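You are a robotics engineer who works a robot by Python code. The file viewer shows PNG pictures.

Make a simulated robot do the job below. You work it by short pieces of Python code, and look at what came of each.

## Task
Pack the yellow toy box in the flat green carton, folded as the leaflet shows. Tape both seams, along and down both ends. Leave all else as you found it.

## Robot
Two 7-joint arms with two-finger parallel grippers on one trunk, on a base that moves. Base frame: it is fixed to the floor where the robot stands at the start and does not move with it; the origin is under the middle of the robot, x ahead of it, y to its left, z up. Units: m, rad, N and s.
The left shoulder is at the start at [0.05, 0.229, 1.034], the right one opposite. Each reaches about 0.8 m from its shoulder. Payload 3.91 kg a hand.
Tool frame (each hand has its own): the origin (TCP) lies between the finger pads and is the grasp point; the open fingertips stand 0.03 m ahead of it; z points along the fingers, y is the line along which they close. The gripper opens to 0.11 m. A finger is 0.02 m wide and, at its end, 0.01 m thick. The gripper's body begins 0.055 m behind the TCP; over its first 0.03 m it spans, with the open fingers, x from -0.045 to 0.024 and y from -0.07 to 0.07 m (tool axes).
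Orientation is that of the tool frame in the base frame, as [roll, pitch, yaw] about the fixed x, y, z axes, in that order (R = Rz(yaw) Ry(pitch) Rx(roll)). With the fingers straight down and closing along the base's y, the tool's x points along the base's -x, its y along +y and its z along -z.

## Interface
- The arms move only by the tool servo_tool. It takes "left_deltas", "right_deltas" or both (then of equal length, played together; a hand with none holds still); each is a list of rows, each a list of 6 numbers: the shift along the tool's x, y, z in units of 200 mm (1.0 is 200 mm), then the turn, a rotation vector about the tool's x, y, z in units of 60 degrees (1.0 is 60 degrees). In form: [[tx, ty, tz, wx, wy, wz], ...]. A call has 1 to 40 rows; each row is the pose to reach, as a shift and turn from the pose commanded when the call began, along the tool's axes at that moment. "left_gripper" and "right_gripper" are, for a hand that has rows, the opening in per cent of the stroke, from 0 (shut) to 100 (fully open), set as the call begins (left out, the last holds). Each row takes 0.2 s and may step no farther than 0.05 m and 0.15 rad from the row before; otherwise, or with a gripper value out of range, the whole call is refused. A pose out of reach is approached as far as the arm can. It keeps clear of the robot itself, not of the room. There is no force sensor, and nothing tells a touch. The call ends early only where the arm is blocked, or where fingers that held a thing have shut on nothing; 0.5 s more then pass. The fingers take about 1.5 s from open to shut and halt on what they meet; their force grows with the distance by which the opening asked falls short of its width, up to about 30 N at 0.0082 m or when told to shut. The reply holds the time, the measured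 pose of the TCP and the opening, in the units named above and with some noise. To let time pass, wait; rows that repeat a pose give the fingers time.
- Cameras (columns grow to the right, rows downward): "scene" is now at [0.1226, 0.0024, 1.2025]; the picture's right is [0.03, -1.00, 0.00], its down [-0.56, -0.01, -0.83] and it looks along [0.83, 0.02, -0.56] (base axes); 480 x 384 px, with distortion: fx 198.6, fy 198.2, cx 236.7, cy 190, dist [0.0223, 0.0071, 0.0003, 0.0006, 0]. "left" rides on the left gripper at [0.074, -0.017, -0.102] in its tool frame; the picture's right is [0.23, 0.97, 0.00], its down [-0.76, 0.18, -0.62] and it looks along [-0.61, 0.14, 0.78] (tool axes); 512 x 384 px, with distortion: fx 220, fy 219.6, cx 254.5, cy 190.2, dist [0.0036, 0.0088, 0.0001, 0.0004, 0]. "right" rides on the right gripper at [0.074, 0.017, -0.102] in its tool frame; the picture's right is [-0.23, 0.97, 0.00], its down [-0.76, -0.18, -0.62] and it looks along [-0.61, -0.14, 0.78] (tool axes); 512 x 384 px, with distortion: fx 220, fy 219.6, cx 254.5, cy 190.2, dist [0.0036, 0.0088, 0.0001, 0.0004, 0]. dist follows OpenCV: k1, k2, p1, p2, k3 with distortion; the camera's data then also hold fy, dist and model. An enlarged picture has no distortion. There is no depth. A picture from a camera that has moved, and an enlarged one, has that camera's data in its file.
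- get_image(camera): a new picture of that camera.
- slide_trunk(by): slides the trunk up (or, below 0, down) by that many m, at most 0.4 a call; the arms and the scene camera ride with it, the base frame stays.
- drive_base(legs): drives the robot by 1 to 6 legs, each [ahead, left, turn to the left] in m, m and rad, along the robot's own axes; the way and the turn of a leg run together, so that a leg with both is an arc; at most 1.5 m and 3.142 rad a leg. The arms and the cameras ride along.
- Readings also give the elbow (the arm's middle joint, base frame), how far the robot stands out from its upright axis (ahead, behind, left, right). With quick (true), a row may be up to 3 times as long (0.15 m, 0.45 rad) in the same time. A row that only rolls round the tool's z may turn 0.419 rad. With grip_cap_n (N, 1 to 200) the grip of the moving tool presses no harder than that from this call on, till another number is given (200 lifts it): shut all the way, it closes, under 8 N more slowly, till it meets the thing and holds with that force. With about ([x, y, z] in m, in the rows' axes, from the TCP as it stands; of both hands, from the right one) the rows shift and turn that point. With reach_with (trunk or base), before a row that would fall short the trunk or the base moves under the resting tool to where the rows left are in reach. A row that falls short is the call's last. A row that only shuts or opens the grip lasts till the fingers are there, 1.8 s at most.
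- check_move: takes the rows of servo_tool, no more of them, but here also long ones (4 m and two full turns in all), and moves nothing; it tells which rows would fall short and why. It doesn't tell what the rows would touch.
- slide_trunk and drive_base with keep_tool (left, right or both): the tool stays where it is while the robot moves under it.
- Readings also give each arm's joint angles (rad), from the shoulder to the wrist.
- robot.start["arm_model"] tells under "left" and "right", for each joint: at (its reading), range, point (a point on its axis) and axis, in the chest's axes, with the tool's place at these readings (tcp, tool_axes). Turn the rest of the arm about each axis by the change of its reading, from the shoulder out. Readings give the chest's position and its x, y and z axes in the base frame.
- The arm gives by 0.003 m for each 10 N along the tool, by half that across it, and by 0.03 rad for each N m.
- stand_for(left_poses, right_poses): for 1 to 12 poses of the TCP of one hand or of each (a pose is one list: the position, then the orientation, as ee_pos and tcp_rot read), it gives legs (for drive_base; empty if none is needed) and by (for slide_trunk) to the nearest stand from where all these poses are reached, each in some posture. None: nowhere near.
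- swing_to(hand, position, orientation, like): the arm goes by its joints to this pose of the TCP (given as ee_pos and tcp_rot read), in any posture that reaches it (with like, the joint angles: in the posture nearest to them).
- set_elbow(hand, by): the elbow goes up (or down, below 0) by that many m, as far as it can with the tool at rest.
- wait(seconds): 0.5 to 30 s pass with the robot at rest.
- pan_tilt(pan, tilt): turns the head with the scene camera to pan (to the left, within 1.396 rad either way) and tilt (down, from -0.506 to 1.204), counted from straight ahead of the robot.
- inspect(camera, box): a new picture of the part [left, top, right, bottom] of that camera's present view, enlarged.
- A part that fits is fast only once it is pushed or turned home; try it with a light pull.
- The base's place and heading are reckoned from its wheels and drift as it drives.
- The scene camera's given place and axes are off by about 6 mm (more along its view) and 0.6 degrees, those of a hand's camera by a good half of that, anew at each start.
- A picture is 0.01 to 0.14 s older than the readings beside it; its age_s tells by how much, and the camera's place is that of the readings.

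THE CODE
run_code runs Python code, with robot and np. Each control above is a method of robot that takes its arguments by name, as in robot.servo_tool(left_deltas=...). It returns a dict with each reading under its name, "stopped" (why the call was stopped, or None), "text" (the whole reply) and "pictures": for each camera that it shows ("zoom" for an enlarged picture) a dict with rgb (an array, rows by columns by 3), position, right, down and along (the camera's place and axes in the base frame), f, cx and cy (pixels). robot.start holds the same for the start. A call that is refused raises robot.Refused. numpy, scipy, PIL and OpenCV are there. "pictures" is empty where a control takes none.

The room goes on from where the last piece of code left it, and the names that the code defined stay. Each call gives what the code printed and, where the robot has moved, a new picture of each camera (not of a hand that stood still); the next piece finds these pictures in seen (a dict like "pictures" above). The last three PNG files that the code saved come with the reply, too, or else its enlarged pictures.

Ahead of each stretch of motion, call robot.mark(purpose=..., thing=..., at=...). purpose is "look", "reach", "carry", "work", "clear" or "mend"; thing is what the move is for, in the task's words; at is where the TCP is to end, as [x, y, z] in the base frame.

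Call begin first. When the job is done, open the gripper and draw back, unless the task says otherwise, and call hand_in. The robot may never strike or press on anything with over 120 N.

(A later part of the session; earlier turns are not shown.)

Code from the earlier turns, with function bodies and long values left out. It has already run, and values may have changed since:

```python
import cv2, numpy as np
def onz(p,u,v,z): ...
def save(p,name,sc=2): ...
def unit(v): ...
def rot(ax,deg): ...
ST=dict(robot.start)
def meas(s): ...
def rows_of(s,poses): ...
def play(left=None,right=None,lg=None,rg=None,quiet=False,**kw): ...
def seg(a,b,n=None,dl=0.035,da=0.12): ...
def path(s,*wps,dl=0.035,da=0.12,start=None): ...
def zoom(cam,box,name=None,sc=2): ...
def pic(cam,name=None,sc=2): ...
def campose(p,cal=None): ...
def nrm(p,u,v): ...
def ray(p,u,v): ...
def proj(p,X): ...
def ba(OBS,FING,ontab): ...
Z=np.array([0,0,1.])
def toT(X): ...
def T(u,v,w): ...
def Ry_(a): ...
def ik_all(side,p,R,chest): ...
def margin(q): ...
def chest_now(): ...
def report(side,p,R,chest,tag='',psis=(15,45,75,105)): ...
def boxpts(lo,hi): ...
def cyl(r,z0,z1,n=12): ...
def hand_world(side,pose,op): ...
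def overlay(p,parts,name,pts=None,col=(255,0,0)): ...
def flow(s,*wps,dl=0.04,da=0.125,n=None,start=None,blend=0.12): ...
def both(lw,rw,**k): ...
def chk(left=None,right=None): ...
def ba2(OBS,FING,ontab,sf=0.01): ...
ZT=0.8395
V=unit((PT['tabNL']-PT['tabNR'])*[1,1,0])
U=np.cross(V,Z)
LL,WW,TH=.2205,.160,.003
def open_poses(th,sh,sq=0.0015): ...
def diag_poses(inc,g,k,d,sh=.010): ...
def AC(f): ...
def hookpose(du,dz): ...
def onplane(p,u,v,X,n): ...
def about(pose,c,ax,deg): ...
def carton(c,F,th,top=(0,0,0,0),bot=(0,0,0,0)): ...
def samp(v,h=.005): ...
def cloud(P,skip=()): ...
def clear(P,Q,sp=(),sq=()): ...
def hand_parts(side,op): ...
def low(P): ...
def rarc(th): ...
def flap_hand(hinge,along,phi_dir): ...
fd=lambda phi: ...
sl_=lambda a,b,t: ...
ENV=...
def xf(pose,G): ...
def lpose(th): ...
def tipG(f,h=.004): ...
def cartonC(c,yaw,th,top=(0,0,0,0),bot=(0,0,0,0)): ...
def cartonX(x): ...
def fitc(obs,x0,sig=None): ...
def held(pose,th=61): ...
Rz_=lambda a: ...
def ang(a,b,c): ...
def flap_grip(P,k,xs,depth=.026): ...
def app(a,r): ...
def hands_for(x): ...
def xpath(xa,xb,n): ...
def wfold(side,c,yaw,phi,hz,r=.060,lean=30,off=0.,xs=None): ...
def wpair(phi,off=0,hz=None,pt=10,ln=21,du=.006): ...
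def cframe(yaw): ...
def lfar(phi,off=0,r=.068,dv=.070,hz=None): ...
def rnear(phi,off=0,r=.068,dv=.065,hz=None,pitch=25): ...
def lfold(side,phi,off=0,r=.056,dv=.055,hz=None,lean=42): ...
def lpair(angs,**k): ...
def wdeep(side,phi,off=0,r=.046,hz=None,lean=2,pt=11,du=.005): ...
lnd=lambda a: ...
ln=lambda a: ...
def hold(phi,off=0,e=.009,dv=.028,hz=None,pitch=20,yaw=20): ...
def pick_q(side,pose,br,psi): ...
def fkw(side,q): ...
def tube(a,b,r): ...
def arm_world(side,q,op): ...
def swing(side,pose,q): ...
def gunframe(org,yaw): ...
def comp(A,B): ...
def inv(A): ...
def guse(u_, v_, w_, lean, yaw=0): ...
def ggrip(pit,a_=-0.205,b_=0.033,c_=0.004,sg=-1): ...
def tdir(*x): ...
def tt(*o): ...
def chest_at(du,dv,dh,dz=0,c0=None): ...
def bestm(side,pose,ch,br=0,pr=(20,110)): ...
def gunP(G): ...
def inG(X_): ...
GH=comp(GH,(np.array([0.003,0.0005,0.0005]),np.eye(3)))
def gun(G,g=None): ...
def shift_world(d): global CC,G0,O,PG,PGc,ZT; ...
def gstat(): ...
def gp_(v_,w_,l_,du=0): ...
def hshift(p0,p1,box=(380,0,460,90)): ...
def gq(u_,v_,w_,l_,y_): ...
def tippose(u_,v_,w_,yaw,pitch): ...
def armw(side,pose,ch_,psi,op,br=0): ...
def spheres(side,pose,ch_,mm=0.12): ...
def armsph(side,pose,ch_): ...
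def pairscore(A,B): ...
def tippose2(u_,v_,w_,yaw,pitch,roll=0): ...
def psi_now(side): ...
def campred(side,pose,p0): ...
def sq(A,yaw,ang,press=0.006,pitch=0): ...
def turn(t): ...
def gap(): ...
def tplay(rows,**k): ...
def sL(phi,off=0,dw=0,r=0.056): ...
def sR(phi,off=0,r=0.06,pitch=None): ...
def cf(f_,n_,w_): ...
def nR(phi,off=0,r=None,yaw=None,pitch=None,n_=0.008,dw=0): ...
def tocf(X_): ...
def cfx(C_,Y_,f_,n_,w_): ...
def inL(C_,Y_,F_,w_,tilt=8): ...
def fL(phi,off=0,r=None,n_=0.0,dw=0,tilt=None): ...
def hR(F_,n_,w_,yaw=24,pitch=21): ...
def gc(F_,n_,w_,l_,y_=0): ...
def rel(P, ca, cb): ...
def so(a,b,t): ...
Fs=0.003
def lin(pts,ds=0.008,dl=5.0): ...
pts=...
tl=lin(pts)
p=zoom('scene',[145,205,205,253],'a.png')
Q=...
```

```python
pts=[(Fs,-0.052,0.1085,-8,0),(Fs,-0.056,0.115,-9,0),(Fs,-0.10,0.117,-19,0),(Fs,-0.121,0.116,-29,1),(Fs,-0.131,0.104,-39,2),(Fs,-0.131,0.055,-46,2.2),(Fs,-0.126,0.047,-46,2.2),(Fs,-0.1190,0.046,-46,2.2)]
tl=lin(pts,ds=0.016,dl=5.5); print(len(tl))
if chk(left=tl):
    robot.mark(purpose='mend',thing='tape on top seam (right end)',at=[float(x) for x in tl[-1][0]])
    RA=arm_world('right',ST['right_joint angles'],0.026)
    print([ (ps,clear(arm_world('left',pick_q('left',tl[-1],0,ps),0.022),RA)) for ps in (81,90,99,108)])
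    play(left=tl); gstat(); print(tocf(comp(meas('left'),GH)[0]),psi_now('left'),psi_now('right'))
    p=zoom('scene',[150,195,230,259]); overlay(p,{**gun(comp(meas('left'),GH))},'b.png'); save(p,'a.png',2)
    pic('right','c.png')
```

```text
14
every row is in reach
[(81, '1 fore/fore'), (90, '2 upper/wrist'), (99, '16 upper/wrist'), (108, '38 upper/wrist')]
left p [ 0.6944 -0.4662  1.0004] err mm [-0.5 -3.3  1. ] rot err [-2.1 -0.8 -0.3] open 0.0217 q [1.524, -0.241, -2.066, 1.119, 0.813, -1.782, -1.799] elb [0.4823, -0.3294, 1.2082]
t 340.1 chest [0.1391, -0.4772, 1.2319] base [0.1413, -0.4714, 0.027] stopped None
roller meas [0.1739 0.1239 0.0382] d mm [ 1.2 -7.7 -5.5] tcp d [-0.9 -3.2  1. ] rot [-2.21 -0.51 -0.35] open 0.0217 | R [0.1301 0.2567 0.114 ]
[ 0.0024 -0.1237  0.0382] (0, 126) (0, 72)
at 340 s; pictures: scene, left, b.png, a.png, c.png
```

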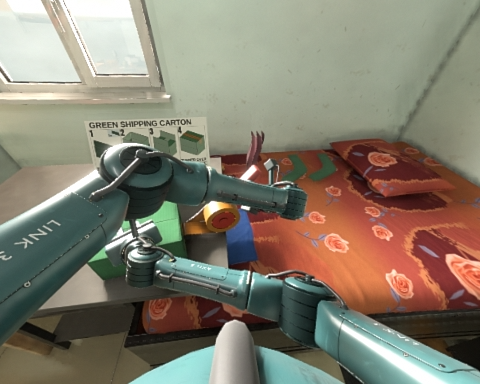

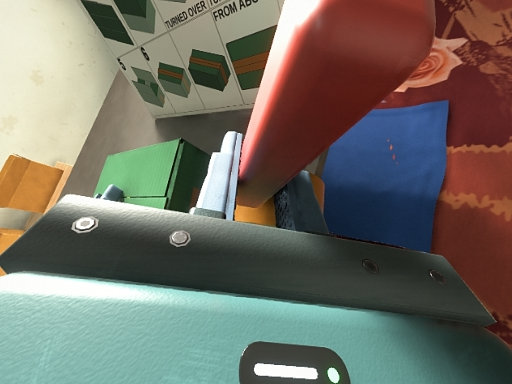

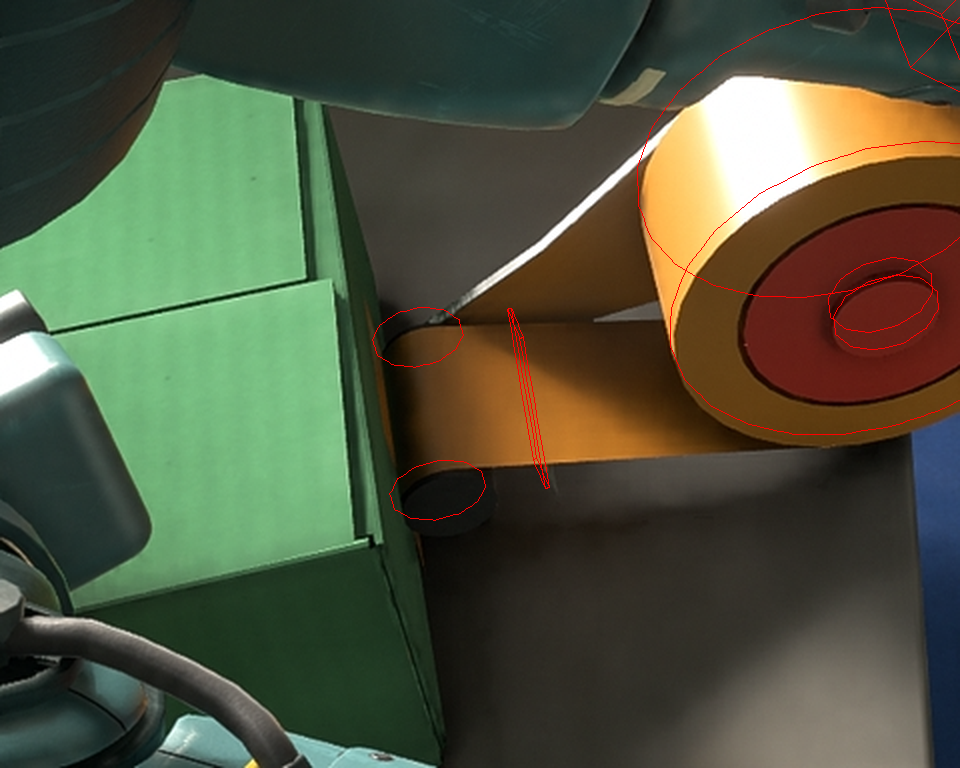

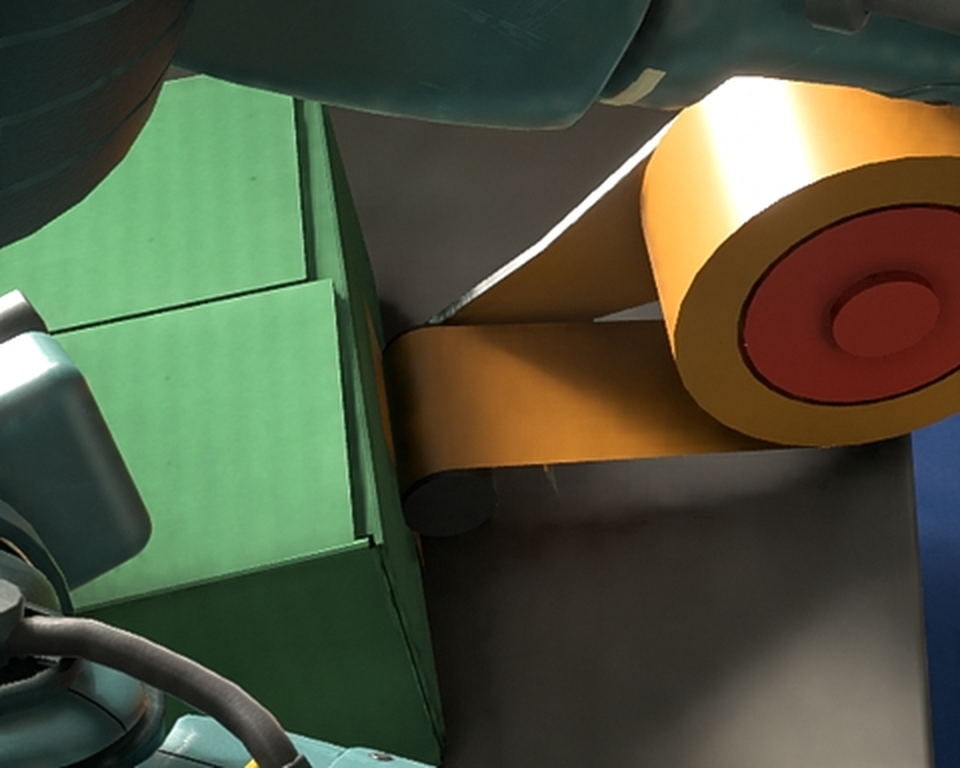

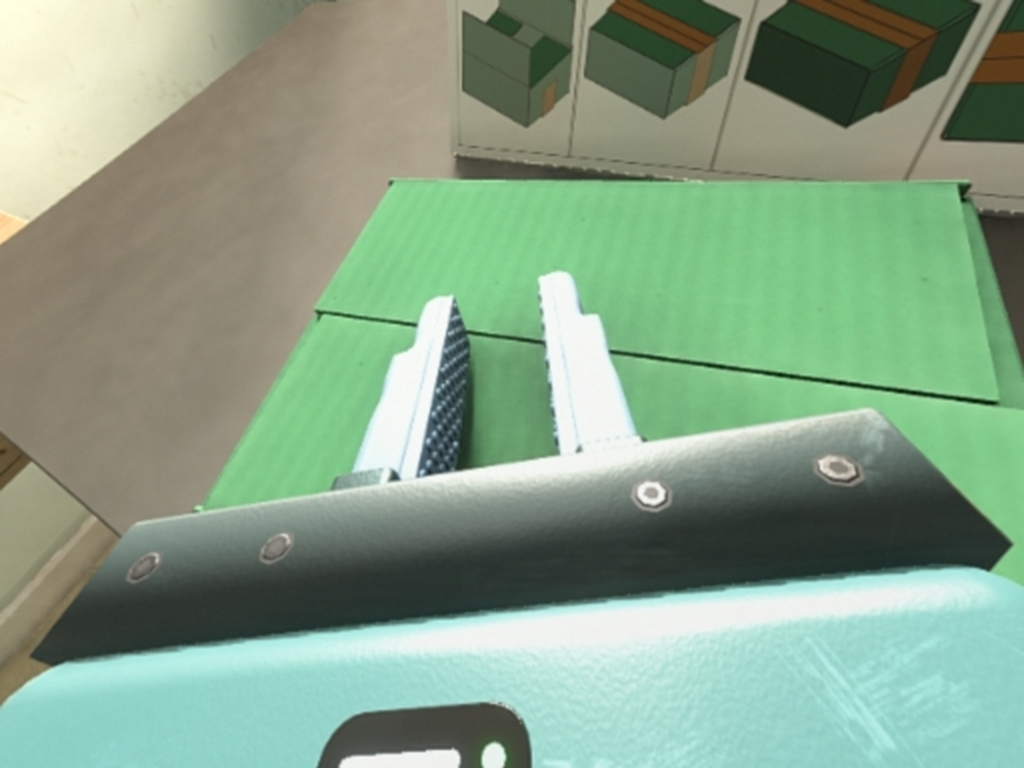

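```python
pts=[(Fs,-0.1190,0.046,-46,2.2),(Fs,-0.1192,0.094,-45,2.2)]
tl=lin(pts)
robot.mark(purpose='work',thing='tape on top seam',at=[float(x) for x in gc(Fs,-0.052,0.105,-8,0)[0]])
play(left=tl); gstat(); print(tocf(comp(meas('left'),GH)[0]),psi_now('left'),psi_now('right'))
p=zoom('scene',[160,205,220,253]); overlay(p,{**gun(comp(meas('left'),GH)),**Q},'b.png'); save(p,'a.png',2)
```

```text
left p [ 0.695  -0.4647  1.0497] err mm [ 0.7 -3.6 -0.6] rot err [-1.6 -0.5 -0.2] open 0.0217 q [1.644, -0.206, -2.019, 1.204, 0.881, -1.822, -1.826] elb [0.4843, -0.3192, 1.2451]
t 342.0 chest [0.1395, -0.4776, 1.2298] base [0.1412, -0.4713, 0.029] stopped None
roller meas [0.1742 0.1244 0.0864] d mm [ 1.5 -7.  -5.3] tcp d [ 0.3 -3.6 -0.6] rot [-1.62 -0.34 -0.18] open 0.0217 | R [0.1301 0.2568 0.114 ]
[ 0.0029 -0.1232  0.0864] (0, 123) (0, 72)
at 342 s; pictures: scene, left, b.png, a.png
```

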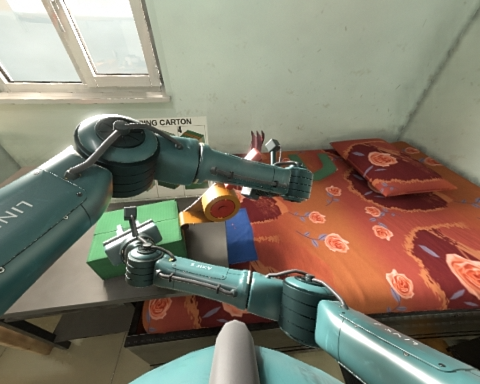

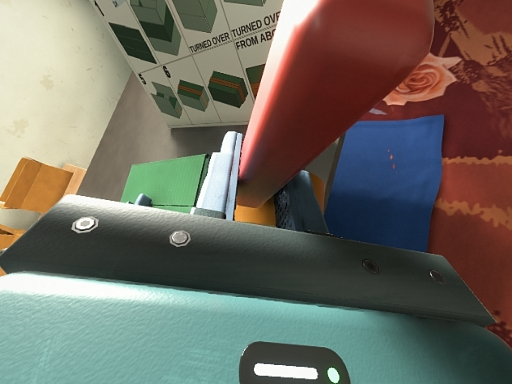

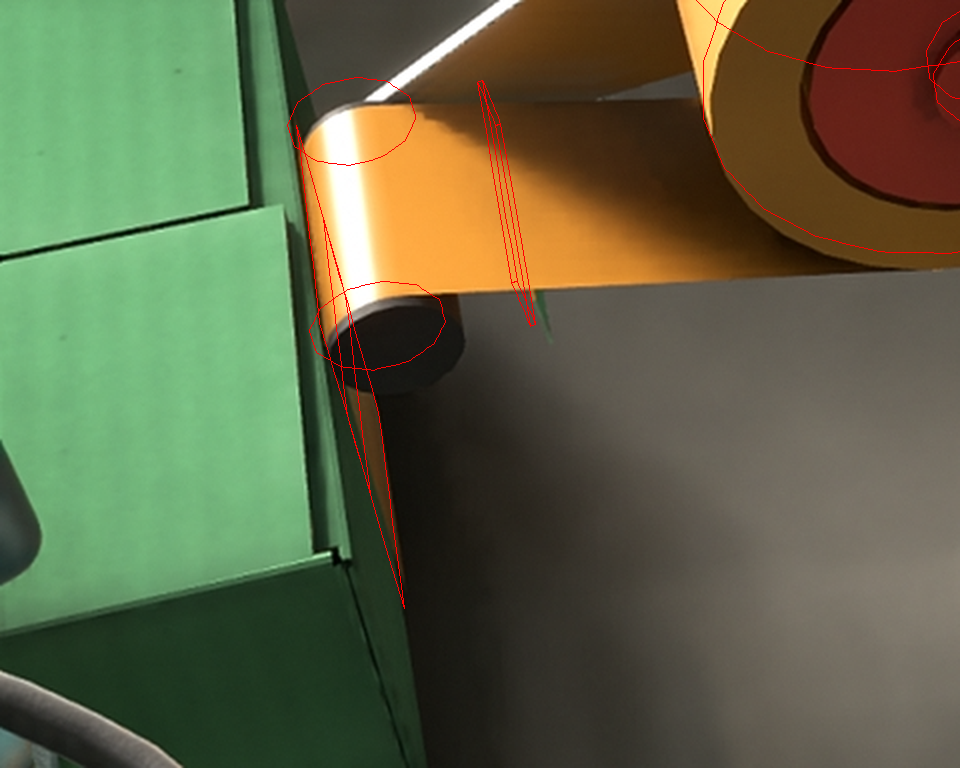

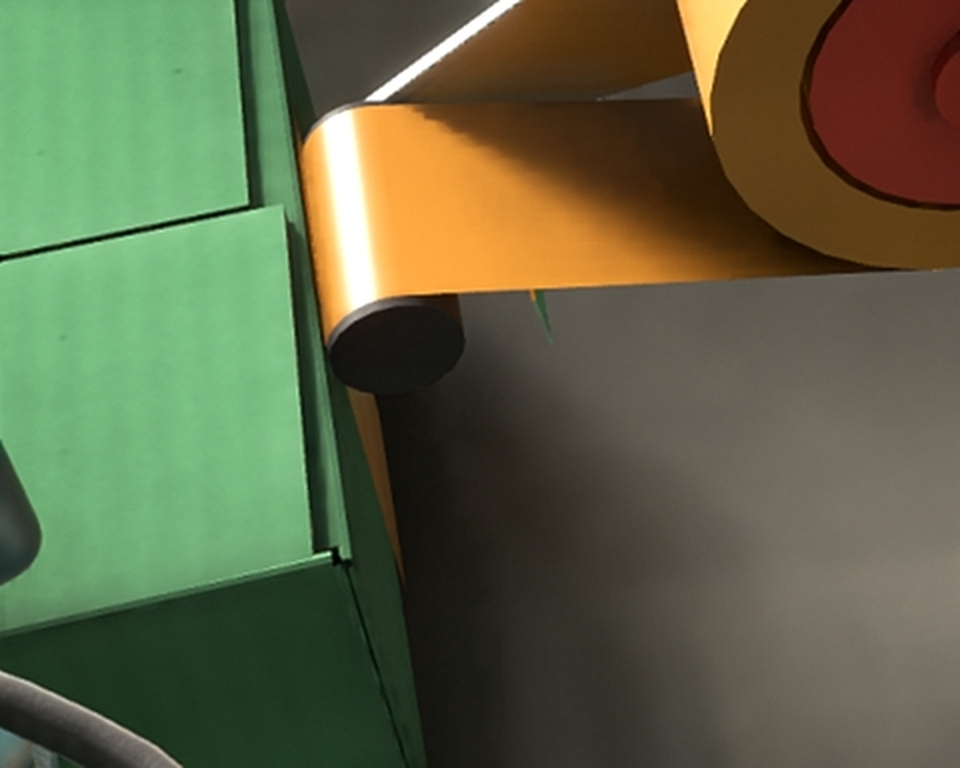

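```python
pts=[(Fs,-0.1192,0.094,-45,2.2),(Fs,-0.1195,0.101,-42,2),(Fs,-0.1185,0.106,-38,1.5),(Fs,-0.1155,0.109,-33,1),(Fs,-0.110,0.1085,-28,0.5),
     (Fs,-0.103,0.106,-23,0),(Fs,-0.085,0.1052,-13,0),(Fs,-0.056,0.1052,-8,0),(Fs,-0.052,0.1052,-8,0)]
tl=lin(pts)
play(left=tl); gstat(); print(tocf(comp(meas('left'),GH)[0]),psi_now('left'),psi_now('right'))
p=zoom('scene',[145,205,205,253],'a.png')
pic('right','c.png')
```

```text
left p [ 0.6406 -0.297   1.1402] err mm [-0.3 -0.3  2.7] rot err [ 0.7 -0.1 -0.1] open 0.0217 q [1.843, 0.66, -1.806, 2.121, 0.798, -1.642, -1.494] elb [0.4294, -0.0633, 1.2949]
t 344.9 chest [0.1378, -0.4776, 1.2316] base [0.1412, -0.4713, 0.027] stopped None
roller meas [0.1625 0.1998 0.1063] d mm [0.4 2.  3.4] tcp d [-0.4 -0.2  2.7] rot [ 0.66 -0.2  -0.09] open 0.0217 | R [0.13   0.2569 0.114 ]
[ 0.0032 -0.0469  0.1063] (0, 102) (0, 72)
at 345 s; pictures: scene, left, a.png, c.png
```

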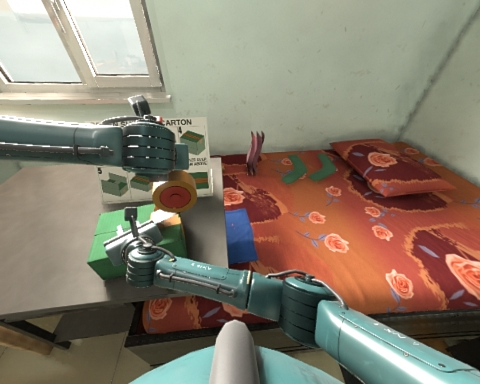

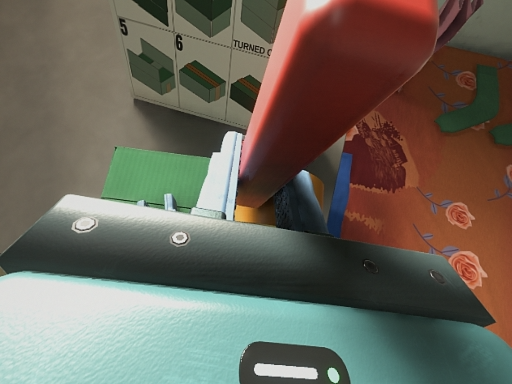

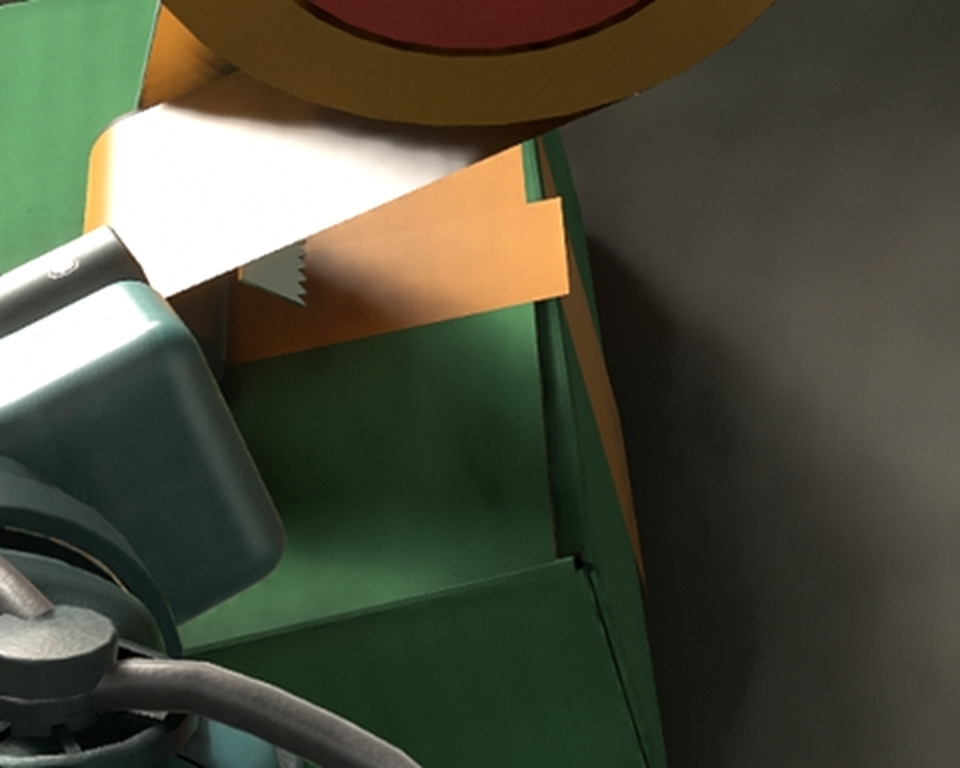

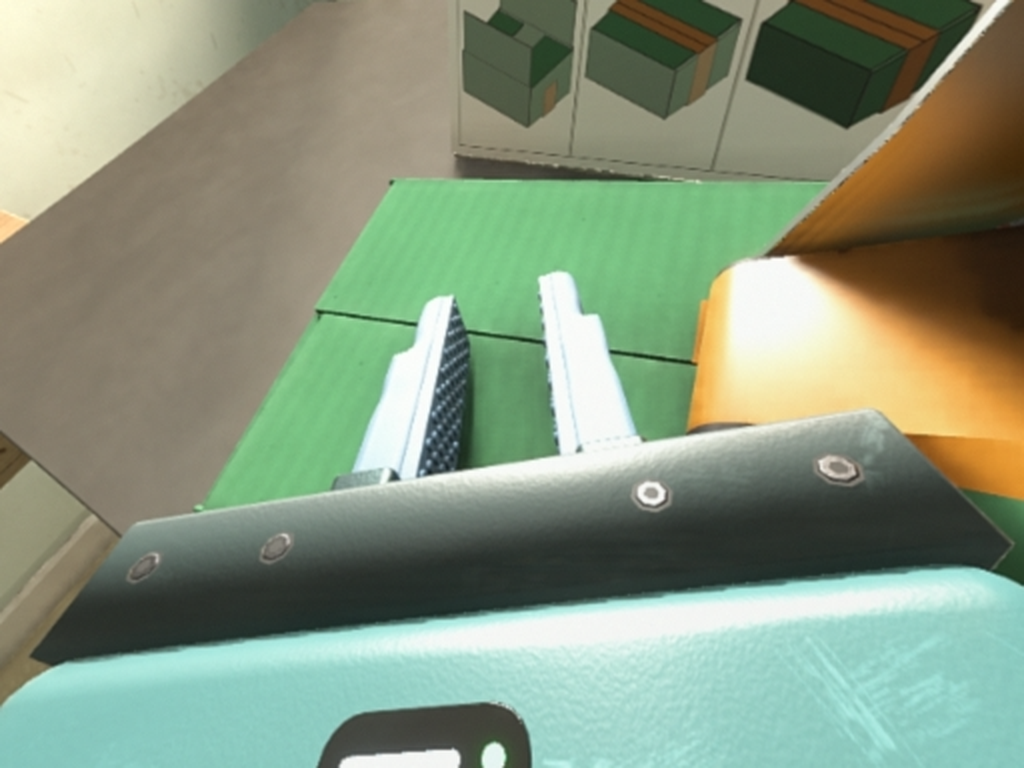

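```python
ch=chest_now()
ptsT=[(Fs,-0.052,0.1052,-8,0),(Fs,0.05,0.1056,0,0),(Fs,0.102,0.1056,14,0)]
ptsC=[(Fs,0.102,0.1056,14,0),(Fs,0.109,0.1056,22,0.3),(Fs,0.1145,0.104,33,0.8),(Fs,0.118,0.1005,44,1.4),(Fs,0.1195,0.095,54,2),(Fs,0.1195,0.088,62,2.2),(Fs,0.1195,0.04,62,2.2)]
for H in (hR(-0.054,0.005,0.0945,24),hR(-0.054,-0.005,0.0945,16),hR(-0.054,-0.02,0.0945,10)):
    qr=pick_q('right',H,0,72); RAn=arm_world('right',qr,0.055); print(np.round(qr,2),clear(RAn,{'table':ENV['table']}))
    print([clear(gunP(comp(P,GH)),RAn) for P in lin(ptsT,ds=0.03,dl=10)])
    print([clear(arm_world('left',pick_q('left',P,0,70),0.022),RAn) for P in lin(ptsT+ptsC[1:],ds=0.05,dl=20)])
print(tocf(meas('right')[0]),tocf(hR(0.002,0.021,0.0945)[0]),WW,LL)
chk(left=lin(ptsT+ptsC[1:],dl=6.5))
for P in lin(ptsC,ds=0.05,dl=20): print(bestm('left',P,ch,pr=(0,120)),np.round(pick_q('left',P,0,75),2))
```

```text
[ 0.62 -0.19 -1.37  1.43 -0.37 -0.91 -2.1 ] >60
['3 roller/f+tip', '4 tape/f+tip', '4 tape/f+tip', '13 tape/f+tip', '32 tape/f-tip', '38 tape/f-tip']
['>60', '>60', '>60', '>60', '>60', '>60', '>60', '>60', '>60', '>60', '>60']
[ 0.59 -0.23 -1.37  1.41 -0.48 -1.04 -2.01] >60
['9 tape/f+tip', '9 tape/f+tip', '10 tape/f+tip', '25 tape/f+tip', '28 tape/f-tip', '37 tape/f-tip']
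['>60', '>60', '>60', '>60', '>60', '>60', '>60', '>60', '>60', '>60', '>60']
[ 0.58 -0.25 -1.38  1.41 -0.54 -1.14 -1.96] >60
['12 blade/f+tip', '13 tape/f+tip', '19 tape/f+tip', '24 tape/f-tip', '27 tape/f-tip', '43 tape/f-tip']
['>60', '>60', '>60', '>60', '>60', '>60', '>60', '>60', '>60', '>60', '>60']
[-0.0199  0.0146  0.114 ] [-0.0151  0.0111  0.1126] 0.16 0.2205
every row is in reach
(0.29, 21) [-0.66  1.26  0.87  2.23  1.06 -0.95 -2.18]
(0.4, 33) [-0.99  1.19  1.11  2.11  1.33 -0.7  -2.34]
(0.52, 114) [ 1.89  1.99 -1.93  1.97  1.8  -0.46 -2.68]
(0.58, 108) [ 1.67  1.97 -1.92  1.84  2.65 -0.36  2.89]
(0.67, 102) [ 1.55  1.91 -1.98  1.71 -2.97 -0.47  2.34]
(0.77, 99) [ 1.59  1.83 -2.18  1.63 -2.67 -0.52  2.03]
at 345 s; pictures: scene
```

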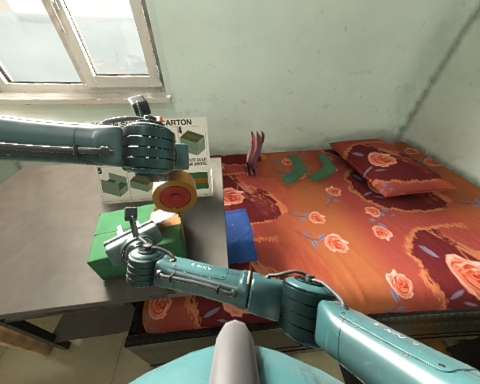

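```python
Hm=meas('right'); H2=hR(-0.057,-0.01,0.0955,14)
hz=unit(H2[1][:,2]*np.array([1,1,0]))
H2p=(H2[0]-0.0085*Z+0.0025*hz,H2[1])
robot.mark(purpose='work',thing='green carton (steady it off the seam)',at=[float(x) for x in H2[0]])
t1=[(Hm[0]-0.002*Z,Hm[1]),(Hm[0]+0.010*Z-0.002*U,Hm[1])]
t2=flow('right',((Hm[0]+H2[0])/2+0.018*Z,so(Hm[1],H2[1],.5)),(H2[0]+0.012*Z,H2[1]),start=t1[-1],n=5)+[(H2[0]+0.003*Z,H2[1]),(H2[0]-0.003*Z+0.001*hz,H2[1]),H2p]
if chk(right=t1+t2):
    play(right=t1,quiet=True); play(right=t2,rg=48); gstat(); print(psi_now('left'),psi_now('right'))
    pr=pic('right','c.png'); p=zoom('scene',[80,190,200,286],'a.png')
```

```text
every row is in reach
right p [ 0.5517 -0.2235  0.9532] err mm [0.3 0.3 8.8] rot err [ 1.  -1.5  0.1] open 0.0531 q [0.599, -0.225, -1.403, 1.419, -0.531, -1.077, -1.948] elb [0.3655, -0.6069, 0.9859]
t 348.4 chest [0.1394, -0.4772, 1.2311] base [0.1412, -0.4713, 0.027] stopped None
roller meas [0.1633 0.2012 0.1061] d mm [1.1 3.5 3.2] tcp d [0.4 0.3 2.2] rot [ 0.94 -0.15 -0.18] open 0.0217 | R [0.0826 0.2194 0.1139]
(0, 102) (0, 75)
at 348 s; pictures: scene, right, c.png, a.png
```

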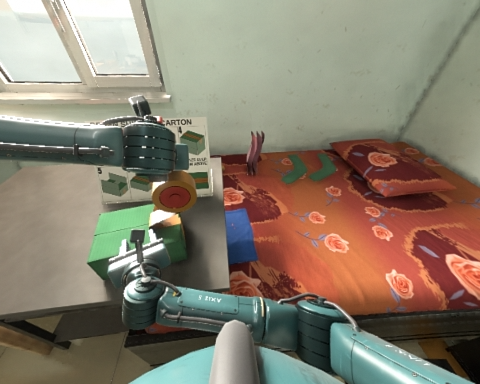

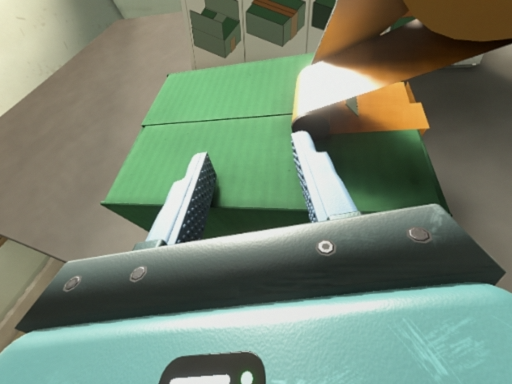

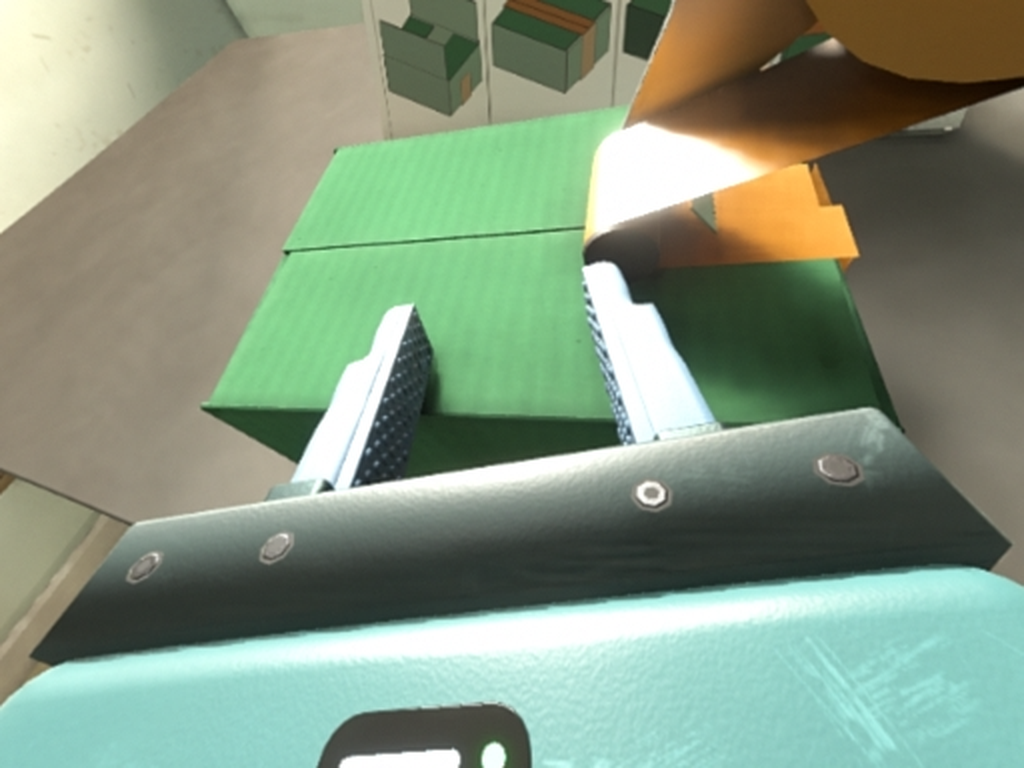

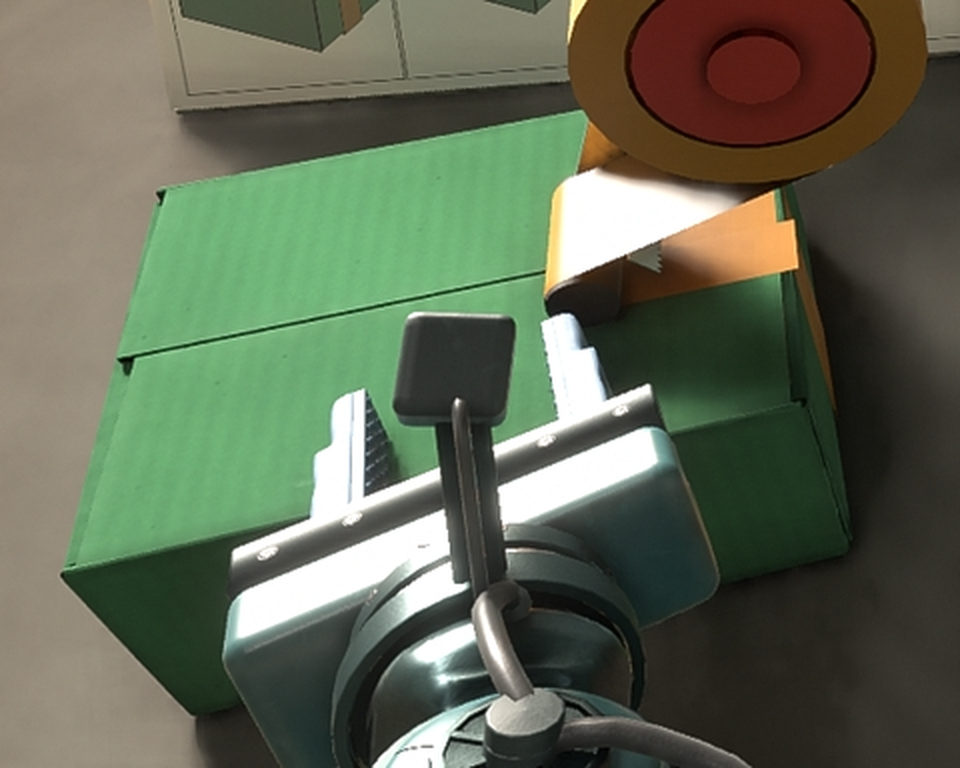

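```python
zt=ZT+0.0945
print('scene',[tocf(onz(p,*px,zt)) for px in [(118,360),(133,358),(545,272),(62,575),(157,189),(778,221)]])
print('right',[tocf(onz(pr,*px,zt)) for px in [(284,251),(582,228),(202,406),(336,150),(820,206)]])
tl=lin([(Fs,-0.052,0.1052,-8,0),(Fs,-0.046,0.1054,-8,0),(Fs,0.05,0.1058,0,0),(Fs,0.094,0.1058,11,0),(Fs,0.099,0.1058,13,0)],ds=0.0125)
robot.mark(purpose='work',thing='tape on top seam',at=[float(x) for x in tl[-1][0]])
play(left=tl); gstat(); print(tocf(comp(meas('left'),GH)[0]),psi_now('left'),psi_now('right'))
pr=pic('right','c.png'); p=zoom('scene',[80,190,200,286],'a.png')
```

```text
scene [array([-0.0005,  0.1095,  0.0945]), array([-0.0009,  0.1047,  0.0945]), array([ 0.0026, -0.0287,  0.0945]), array([-0.0832,  0.1053,  0.0945]), array([0.0819, 0.1156, 0.0945]), array([ 0.0059, -0.1105,  0.0945])]
right [array([0.0058, 0.1128, 0.0945]), array([ 0.0084, -0.0287,  0.0945]), array([-0.078 ,  0.1086,  0.0945]), array([0.0874, 0.1176, 0.0945]), array([ 0.0112, -0.1101,  0.0945])]
left p [ 0.5791 -0.0806  1.1495] err mm [-0.3 -0.3  2.5] rot err [-0.1 -0.5 -0.1] open 0.0217 q [1.848, 1.644, -1.738, 2.306, 0.897, -0.995, -1.913] elb [0.1741, 0.0657, 1.2271]
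t 351.4 chest [0.1393, -0.4769, 1.2309] base [0.1412, -0.4713, 0.027] stopped None
roller meas [0.1396 0.3461 0.1061] d mm [ 1.3 -0.8  2.6] tcp d [-0.4 -0.3  2.5] rot [-0.13 -0.46 -0.07] open 0.0217 | R [0.0828 0.2195 0.1138]
[0.0036 0.1012 0.1061] (0, 90) (0, 75)
at 351 s; pictures: scene, left, c.png, a.png
```

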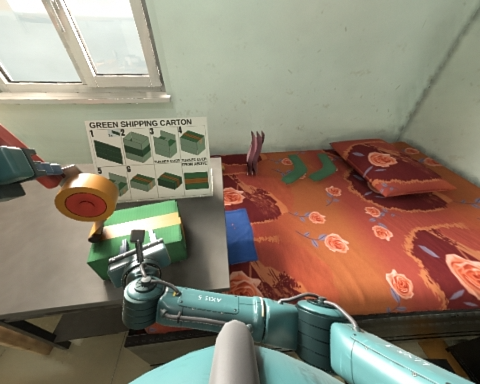

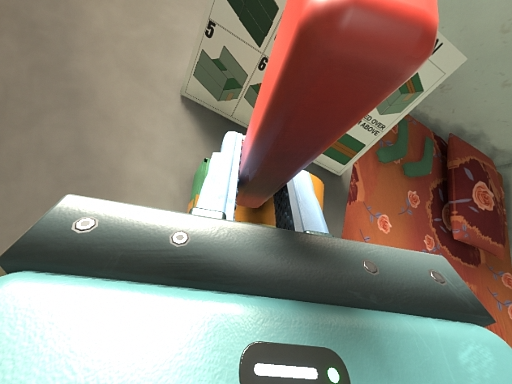

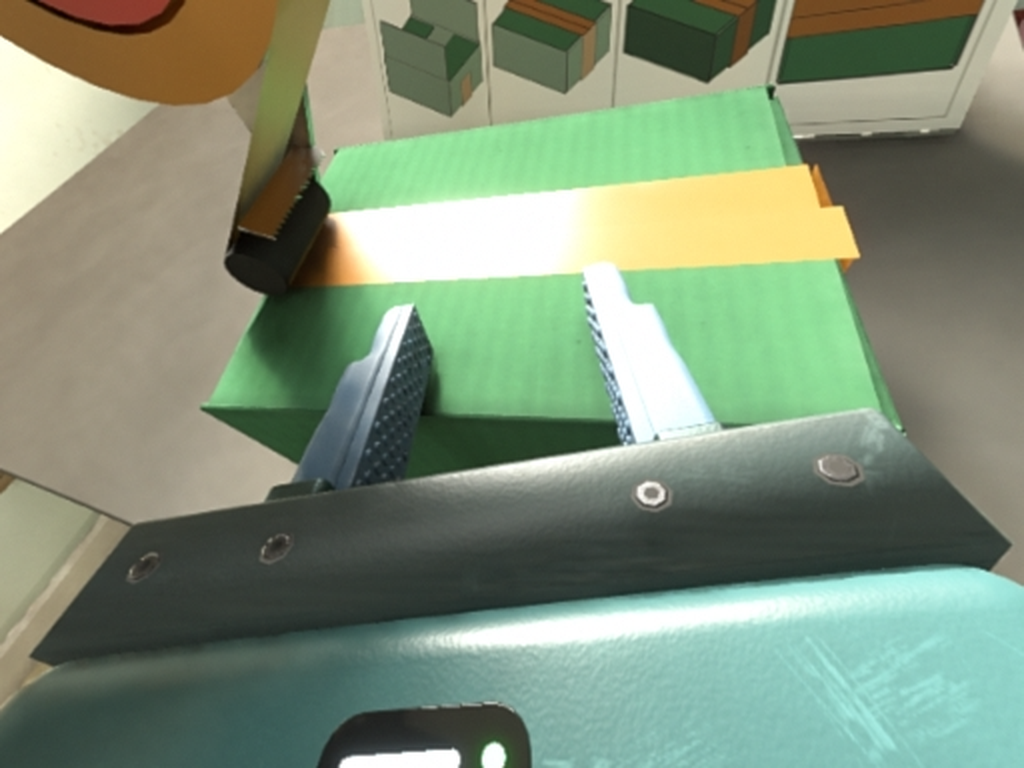

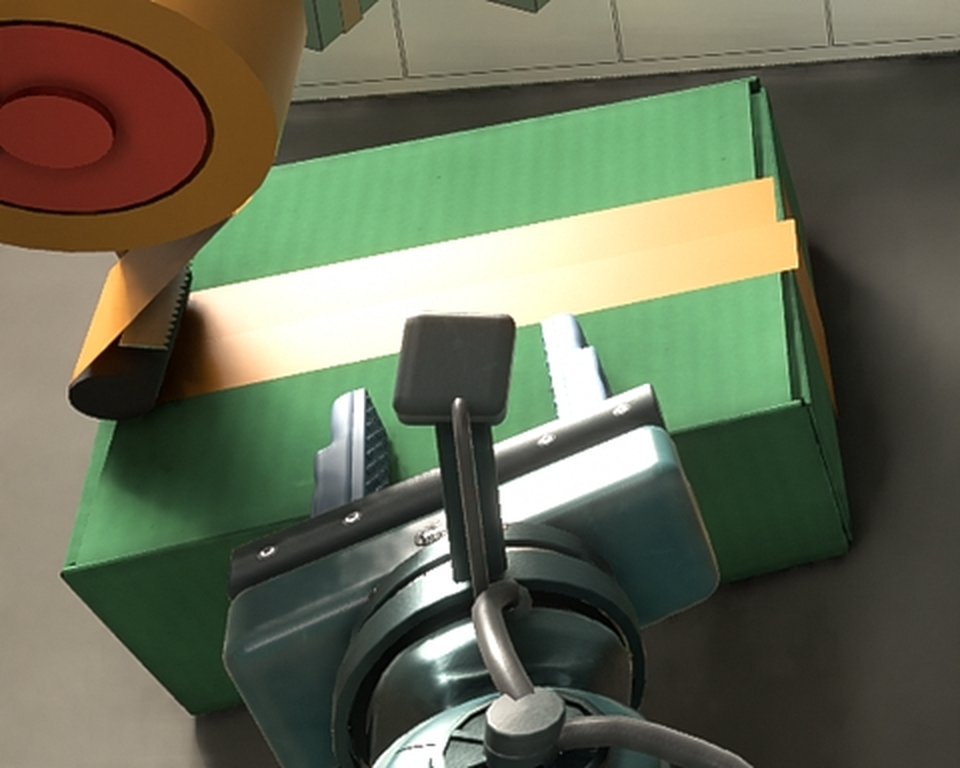

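```python
ptsC=[(Fs,0.099,0.1058,13,0),(Fs,0.107,0.1055,35,0.5),(Fs,0.1115,0.1045,42,1),(Fs,0.1138,0.1018,49,1.5),(Fs,0.1148,0.097,56,2),(Fs,0.1152,0.090,62,2.4),(Fs,0.1152,0.074,66,2.4)]
tl=lin(ptsC,dl=5.6)
if chk(left=tl+lin([ptsC[-1],(Fs,0.1152,0.04,66,2.4),(Fs,0.119,0.04,36,2.4)])):
    robot.mark(purpose='work',thing='tape on top seam (left end)',at=[float(x) for x in gc(Fs,0.1152,0.04,66,2.4)[0]])
    play(left=tl); gstat(); print(tocf(comp(meas('left'),GH)[0]),psi_now('left'),psi_now('right'))
    pr=pic('right','c.png'); p=zoom('scene',[40,200,160,296],'a.png')
```

```text
every row is in reach
left p [0.5234 0.0874 1.02  ] err mm [-1.7  2.7 -3.5] rot err [ 1.7  0.6 -0. ] open 0.0217 q [2.752, 2.436, -2.335, 1.642, 1.848, -0.953, -3.023] elb [0.1035, -0.0362, 1.0158]
t 354.7 chest [0.1391, -0.4758, 1.2314] base [0.1412, -0.4713, 0.029] stopped None
roller meas [0.1336 0.3694 0.0628] d mm [-2.2  6.5 -8.9] tcp d [-1.4  2.9 -3.5] rot [ 1.8   0.38 -0.01] open 0.0217 | R [0.0832 0.2213 0.1146]
[0.0014 0.1251 0.0628] (1, 69) (0, 75)
at 355 s; pictures: scene, left, c.png, a.png
```

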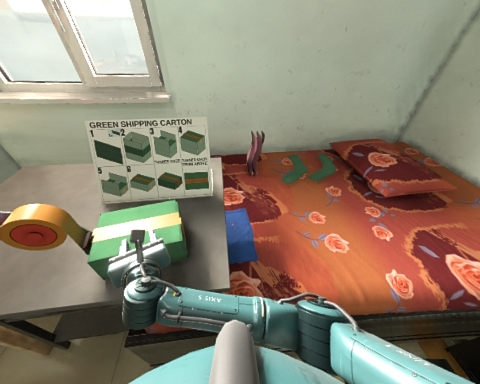

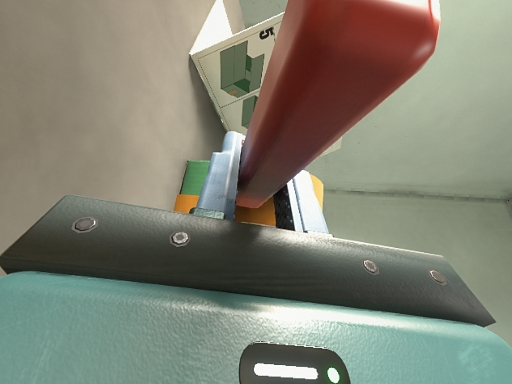

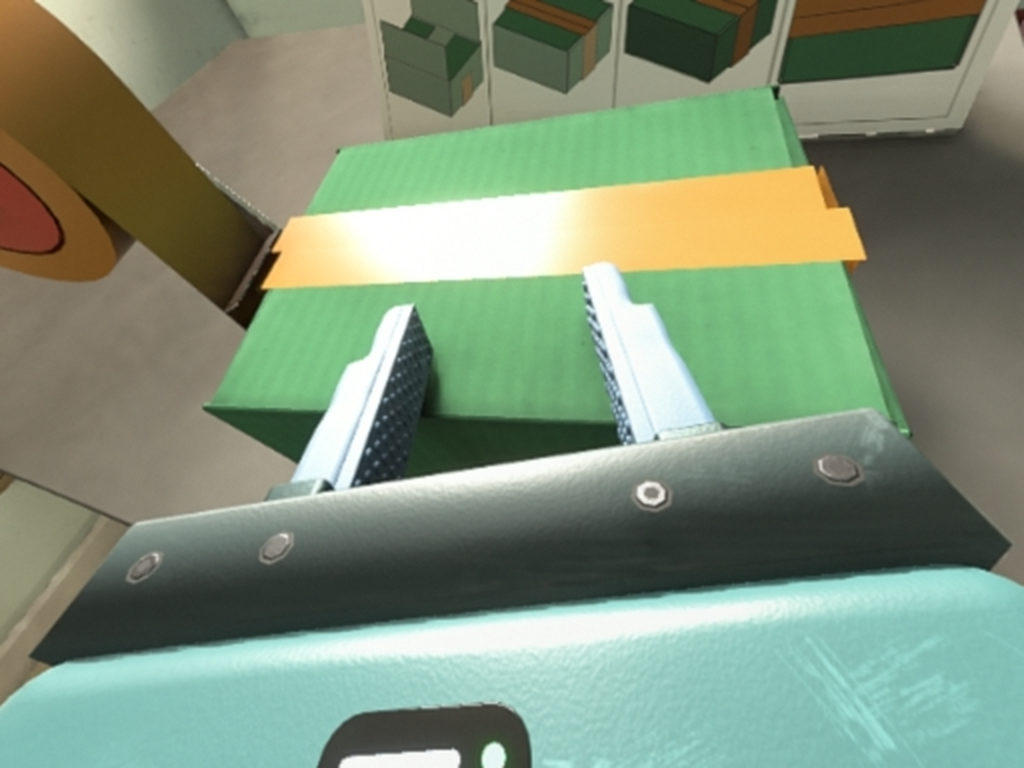

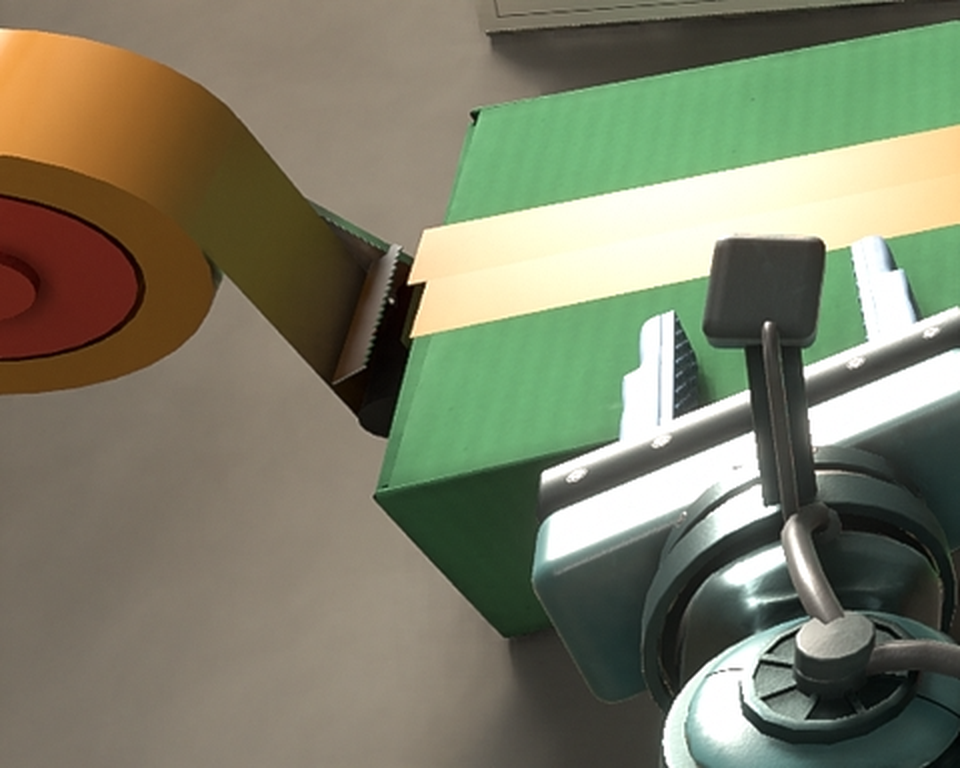

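```python
t1=lin([ptsC[-1],(Fs,0.1156,0.046,64,2.4)])
t2=lin([(Fs,0.1156,0.046,64,2.4),(Fs,0.118,0.041,36,2.4)],dl=5.6)
if chk(left=t1+t2):
    play(left=t1); gstat(); print(tocf(comp(meas('left'),GH)[0]))
    p=zoom('scene',[50,215,130,279],'b.png')
    robot.mark(purpose='work',thing='tape (cut it)',at=[float(x) for x in t2[-1][0]])
    play(left=t2); gstat(); print(tocf(comp(meas('left'),GH)[0]),psi_now('left'),psi_now('right'))
    pr=pic('right','c.png'); p=zoom('scene',[50,215,130,279],'a.png')
```

```text
left hand would fall short: row 4 (row 4: joint 2, 7 at its end (1 is at the shoulder); short by 0.005 m and 0.017 rad; another posture of the arm reaches the last pose; with reach_with the robot looks for a place from which the rows are in reach)
at 355 s; pictures: scene
```

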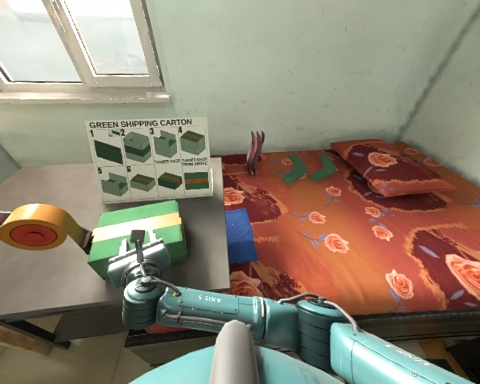

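```python
t1=lin([ptsC[-1],(Fs,0.1156,0.045,55,2.4)])
t2=lin([(Fs,0.1156,0.045,55,2.4),(Fs,0.1175,0.041,35,2.4)],dl=5.6)
if chk(left=t1+t2):
    play(left=t1); gstat(); print(tocf(comp(meas('left'),GH)[0]))
    p=zoom('scene',[50,215,130,279],'b.png')
    robot.mark(purpose='work',thing='tape (cut it)',at=[float(x) for x in t2[-1][0]])
    play(left=t2); gstat(); print(tocf(comp(meas('left'),GH)[0]),psi_now('left'),psi_now('right'))
    pr=pic('right','c.png'); p=zoom('scene',[50,215,130,279],'a.png')
```

```text
every row is in reach
left p [0.5319 0.0629 1.0212] err mm [-0.8  1.2 -3.8] rot err [1.5 0.4 0.2] open 0.0216 q [2.574, 2.321, -2.391, 1.787, 1.772, -0.735, -2.965] elb [0.084, -0.0132, 1.0555]
t 355.9 chest [0.1393, -0.476, 1.2316] base [0.1412, -0.4713, 0.027] stopped None
roller meas [0.135  0.3686 0.035 ] d mm [-0.8  5.3 -7.7] tcp d [-0.7  1.3 -3.8] rot [1.56 0.2  0.17] open 0.0216 | R [0.0833 0.2213 0.1146]
[0.0026 0.1241 0.035 ]
left p [0.5495 0.0136 1.0627] err mm [-0.8  4.9  0.3] rot err [1.7 0.4 0.3] open 0.0217 q [2.365, 2.093, -2.337, 2.077, 1.194, -0.651, -2.416] elb [0.0891, 0.0297, 1.1216]
t 357.1 chest [0.1387, -0.4757, 1.2311] base [0.1412, -0.4712, 0.029] stopped None
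roller meas [0.1352 0.3758 0.0364] d mm [-0.3 10.7 -2.3] tcp d [-0.2  4.9  0.3] rot [1.73 0.17 0.33] open 0.0217 | R [0.082  0.2195 0.1143]
[0.0039 0.1312 0.0364] (0, 72) (0, 75)
at 357 s; pictures: scene, left, b.png, c.png, a.png
```

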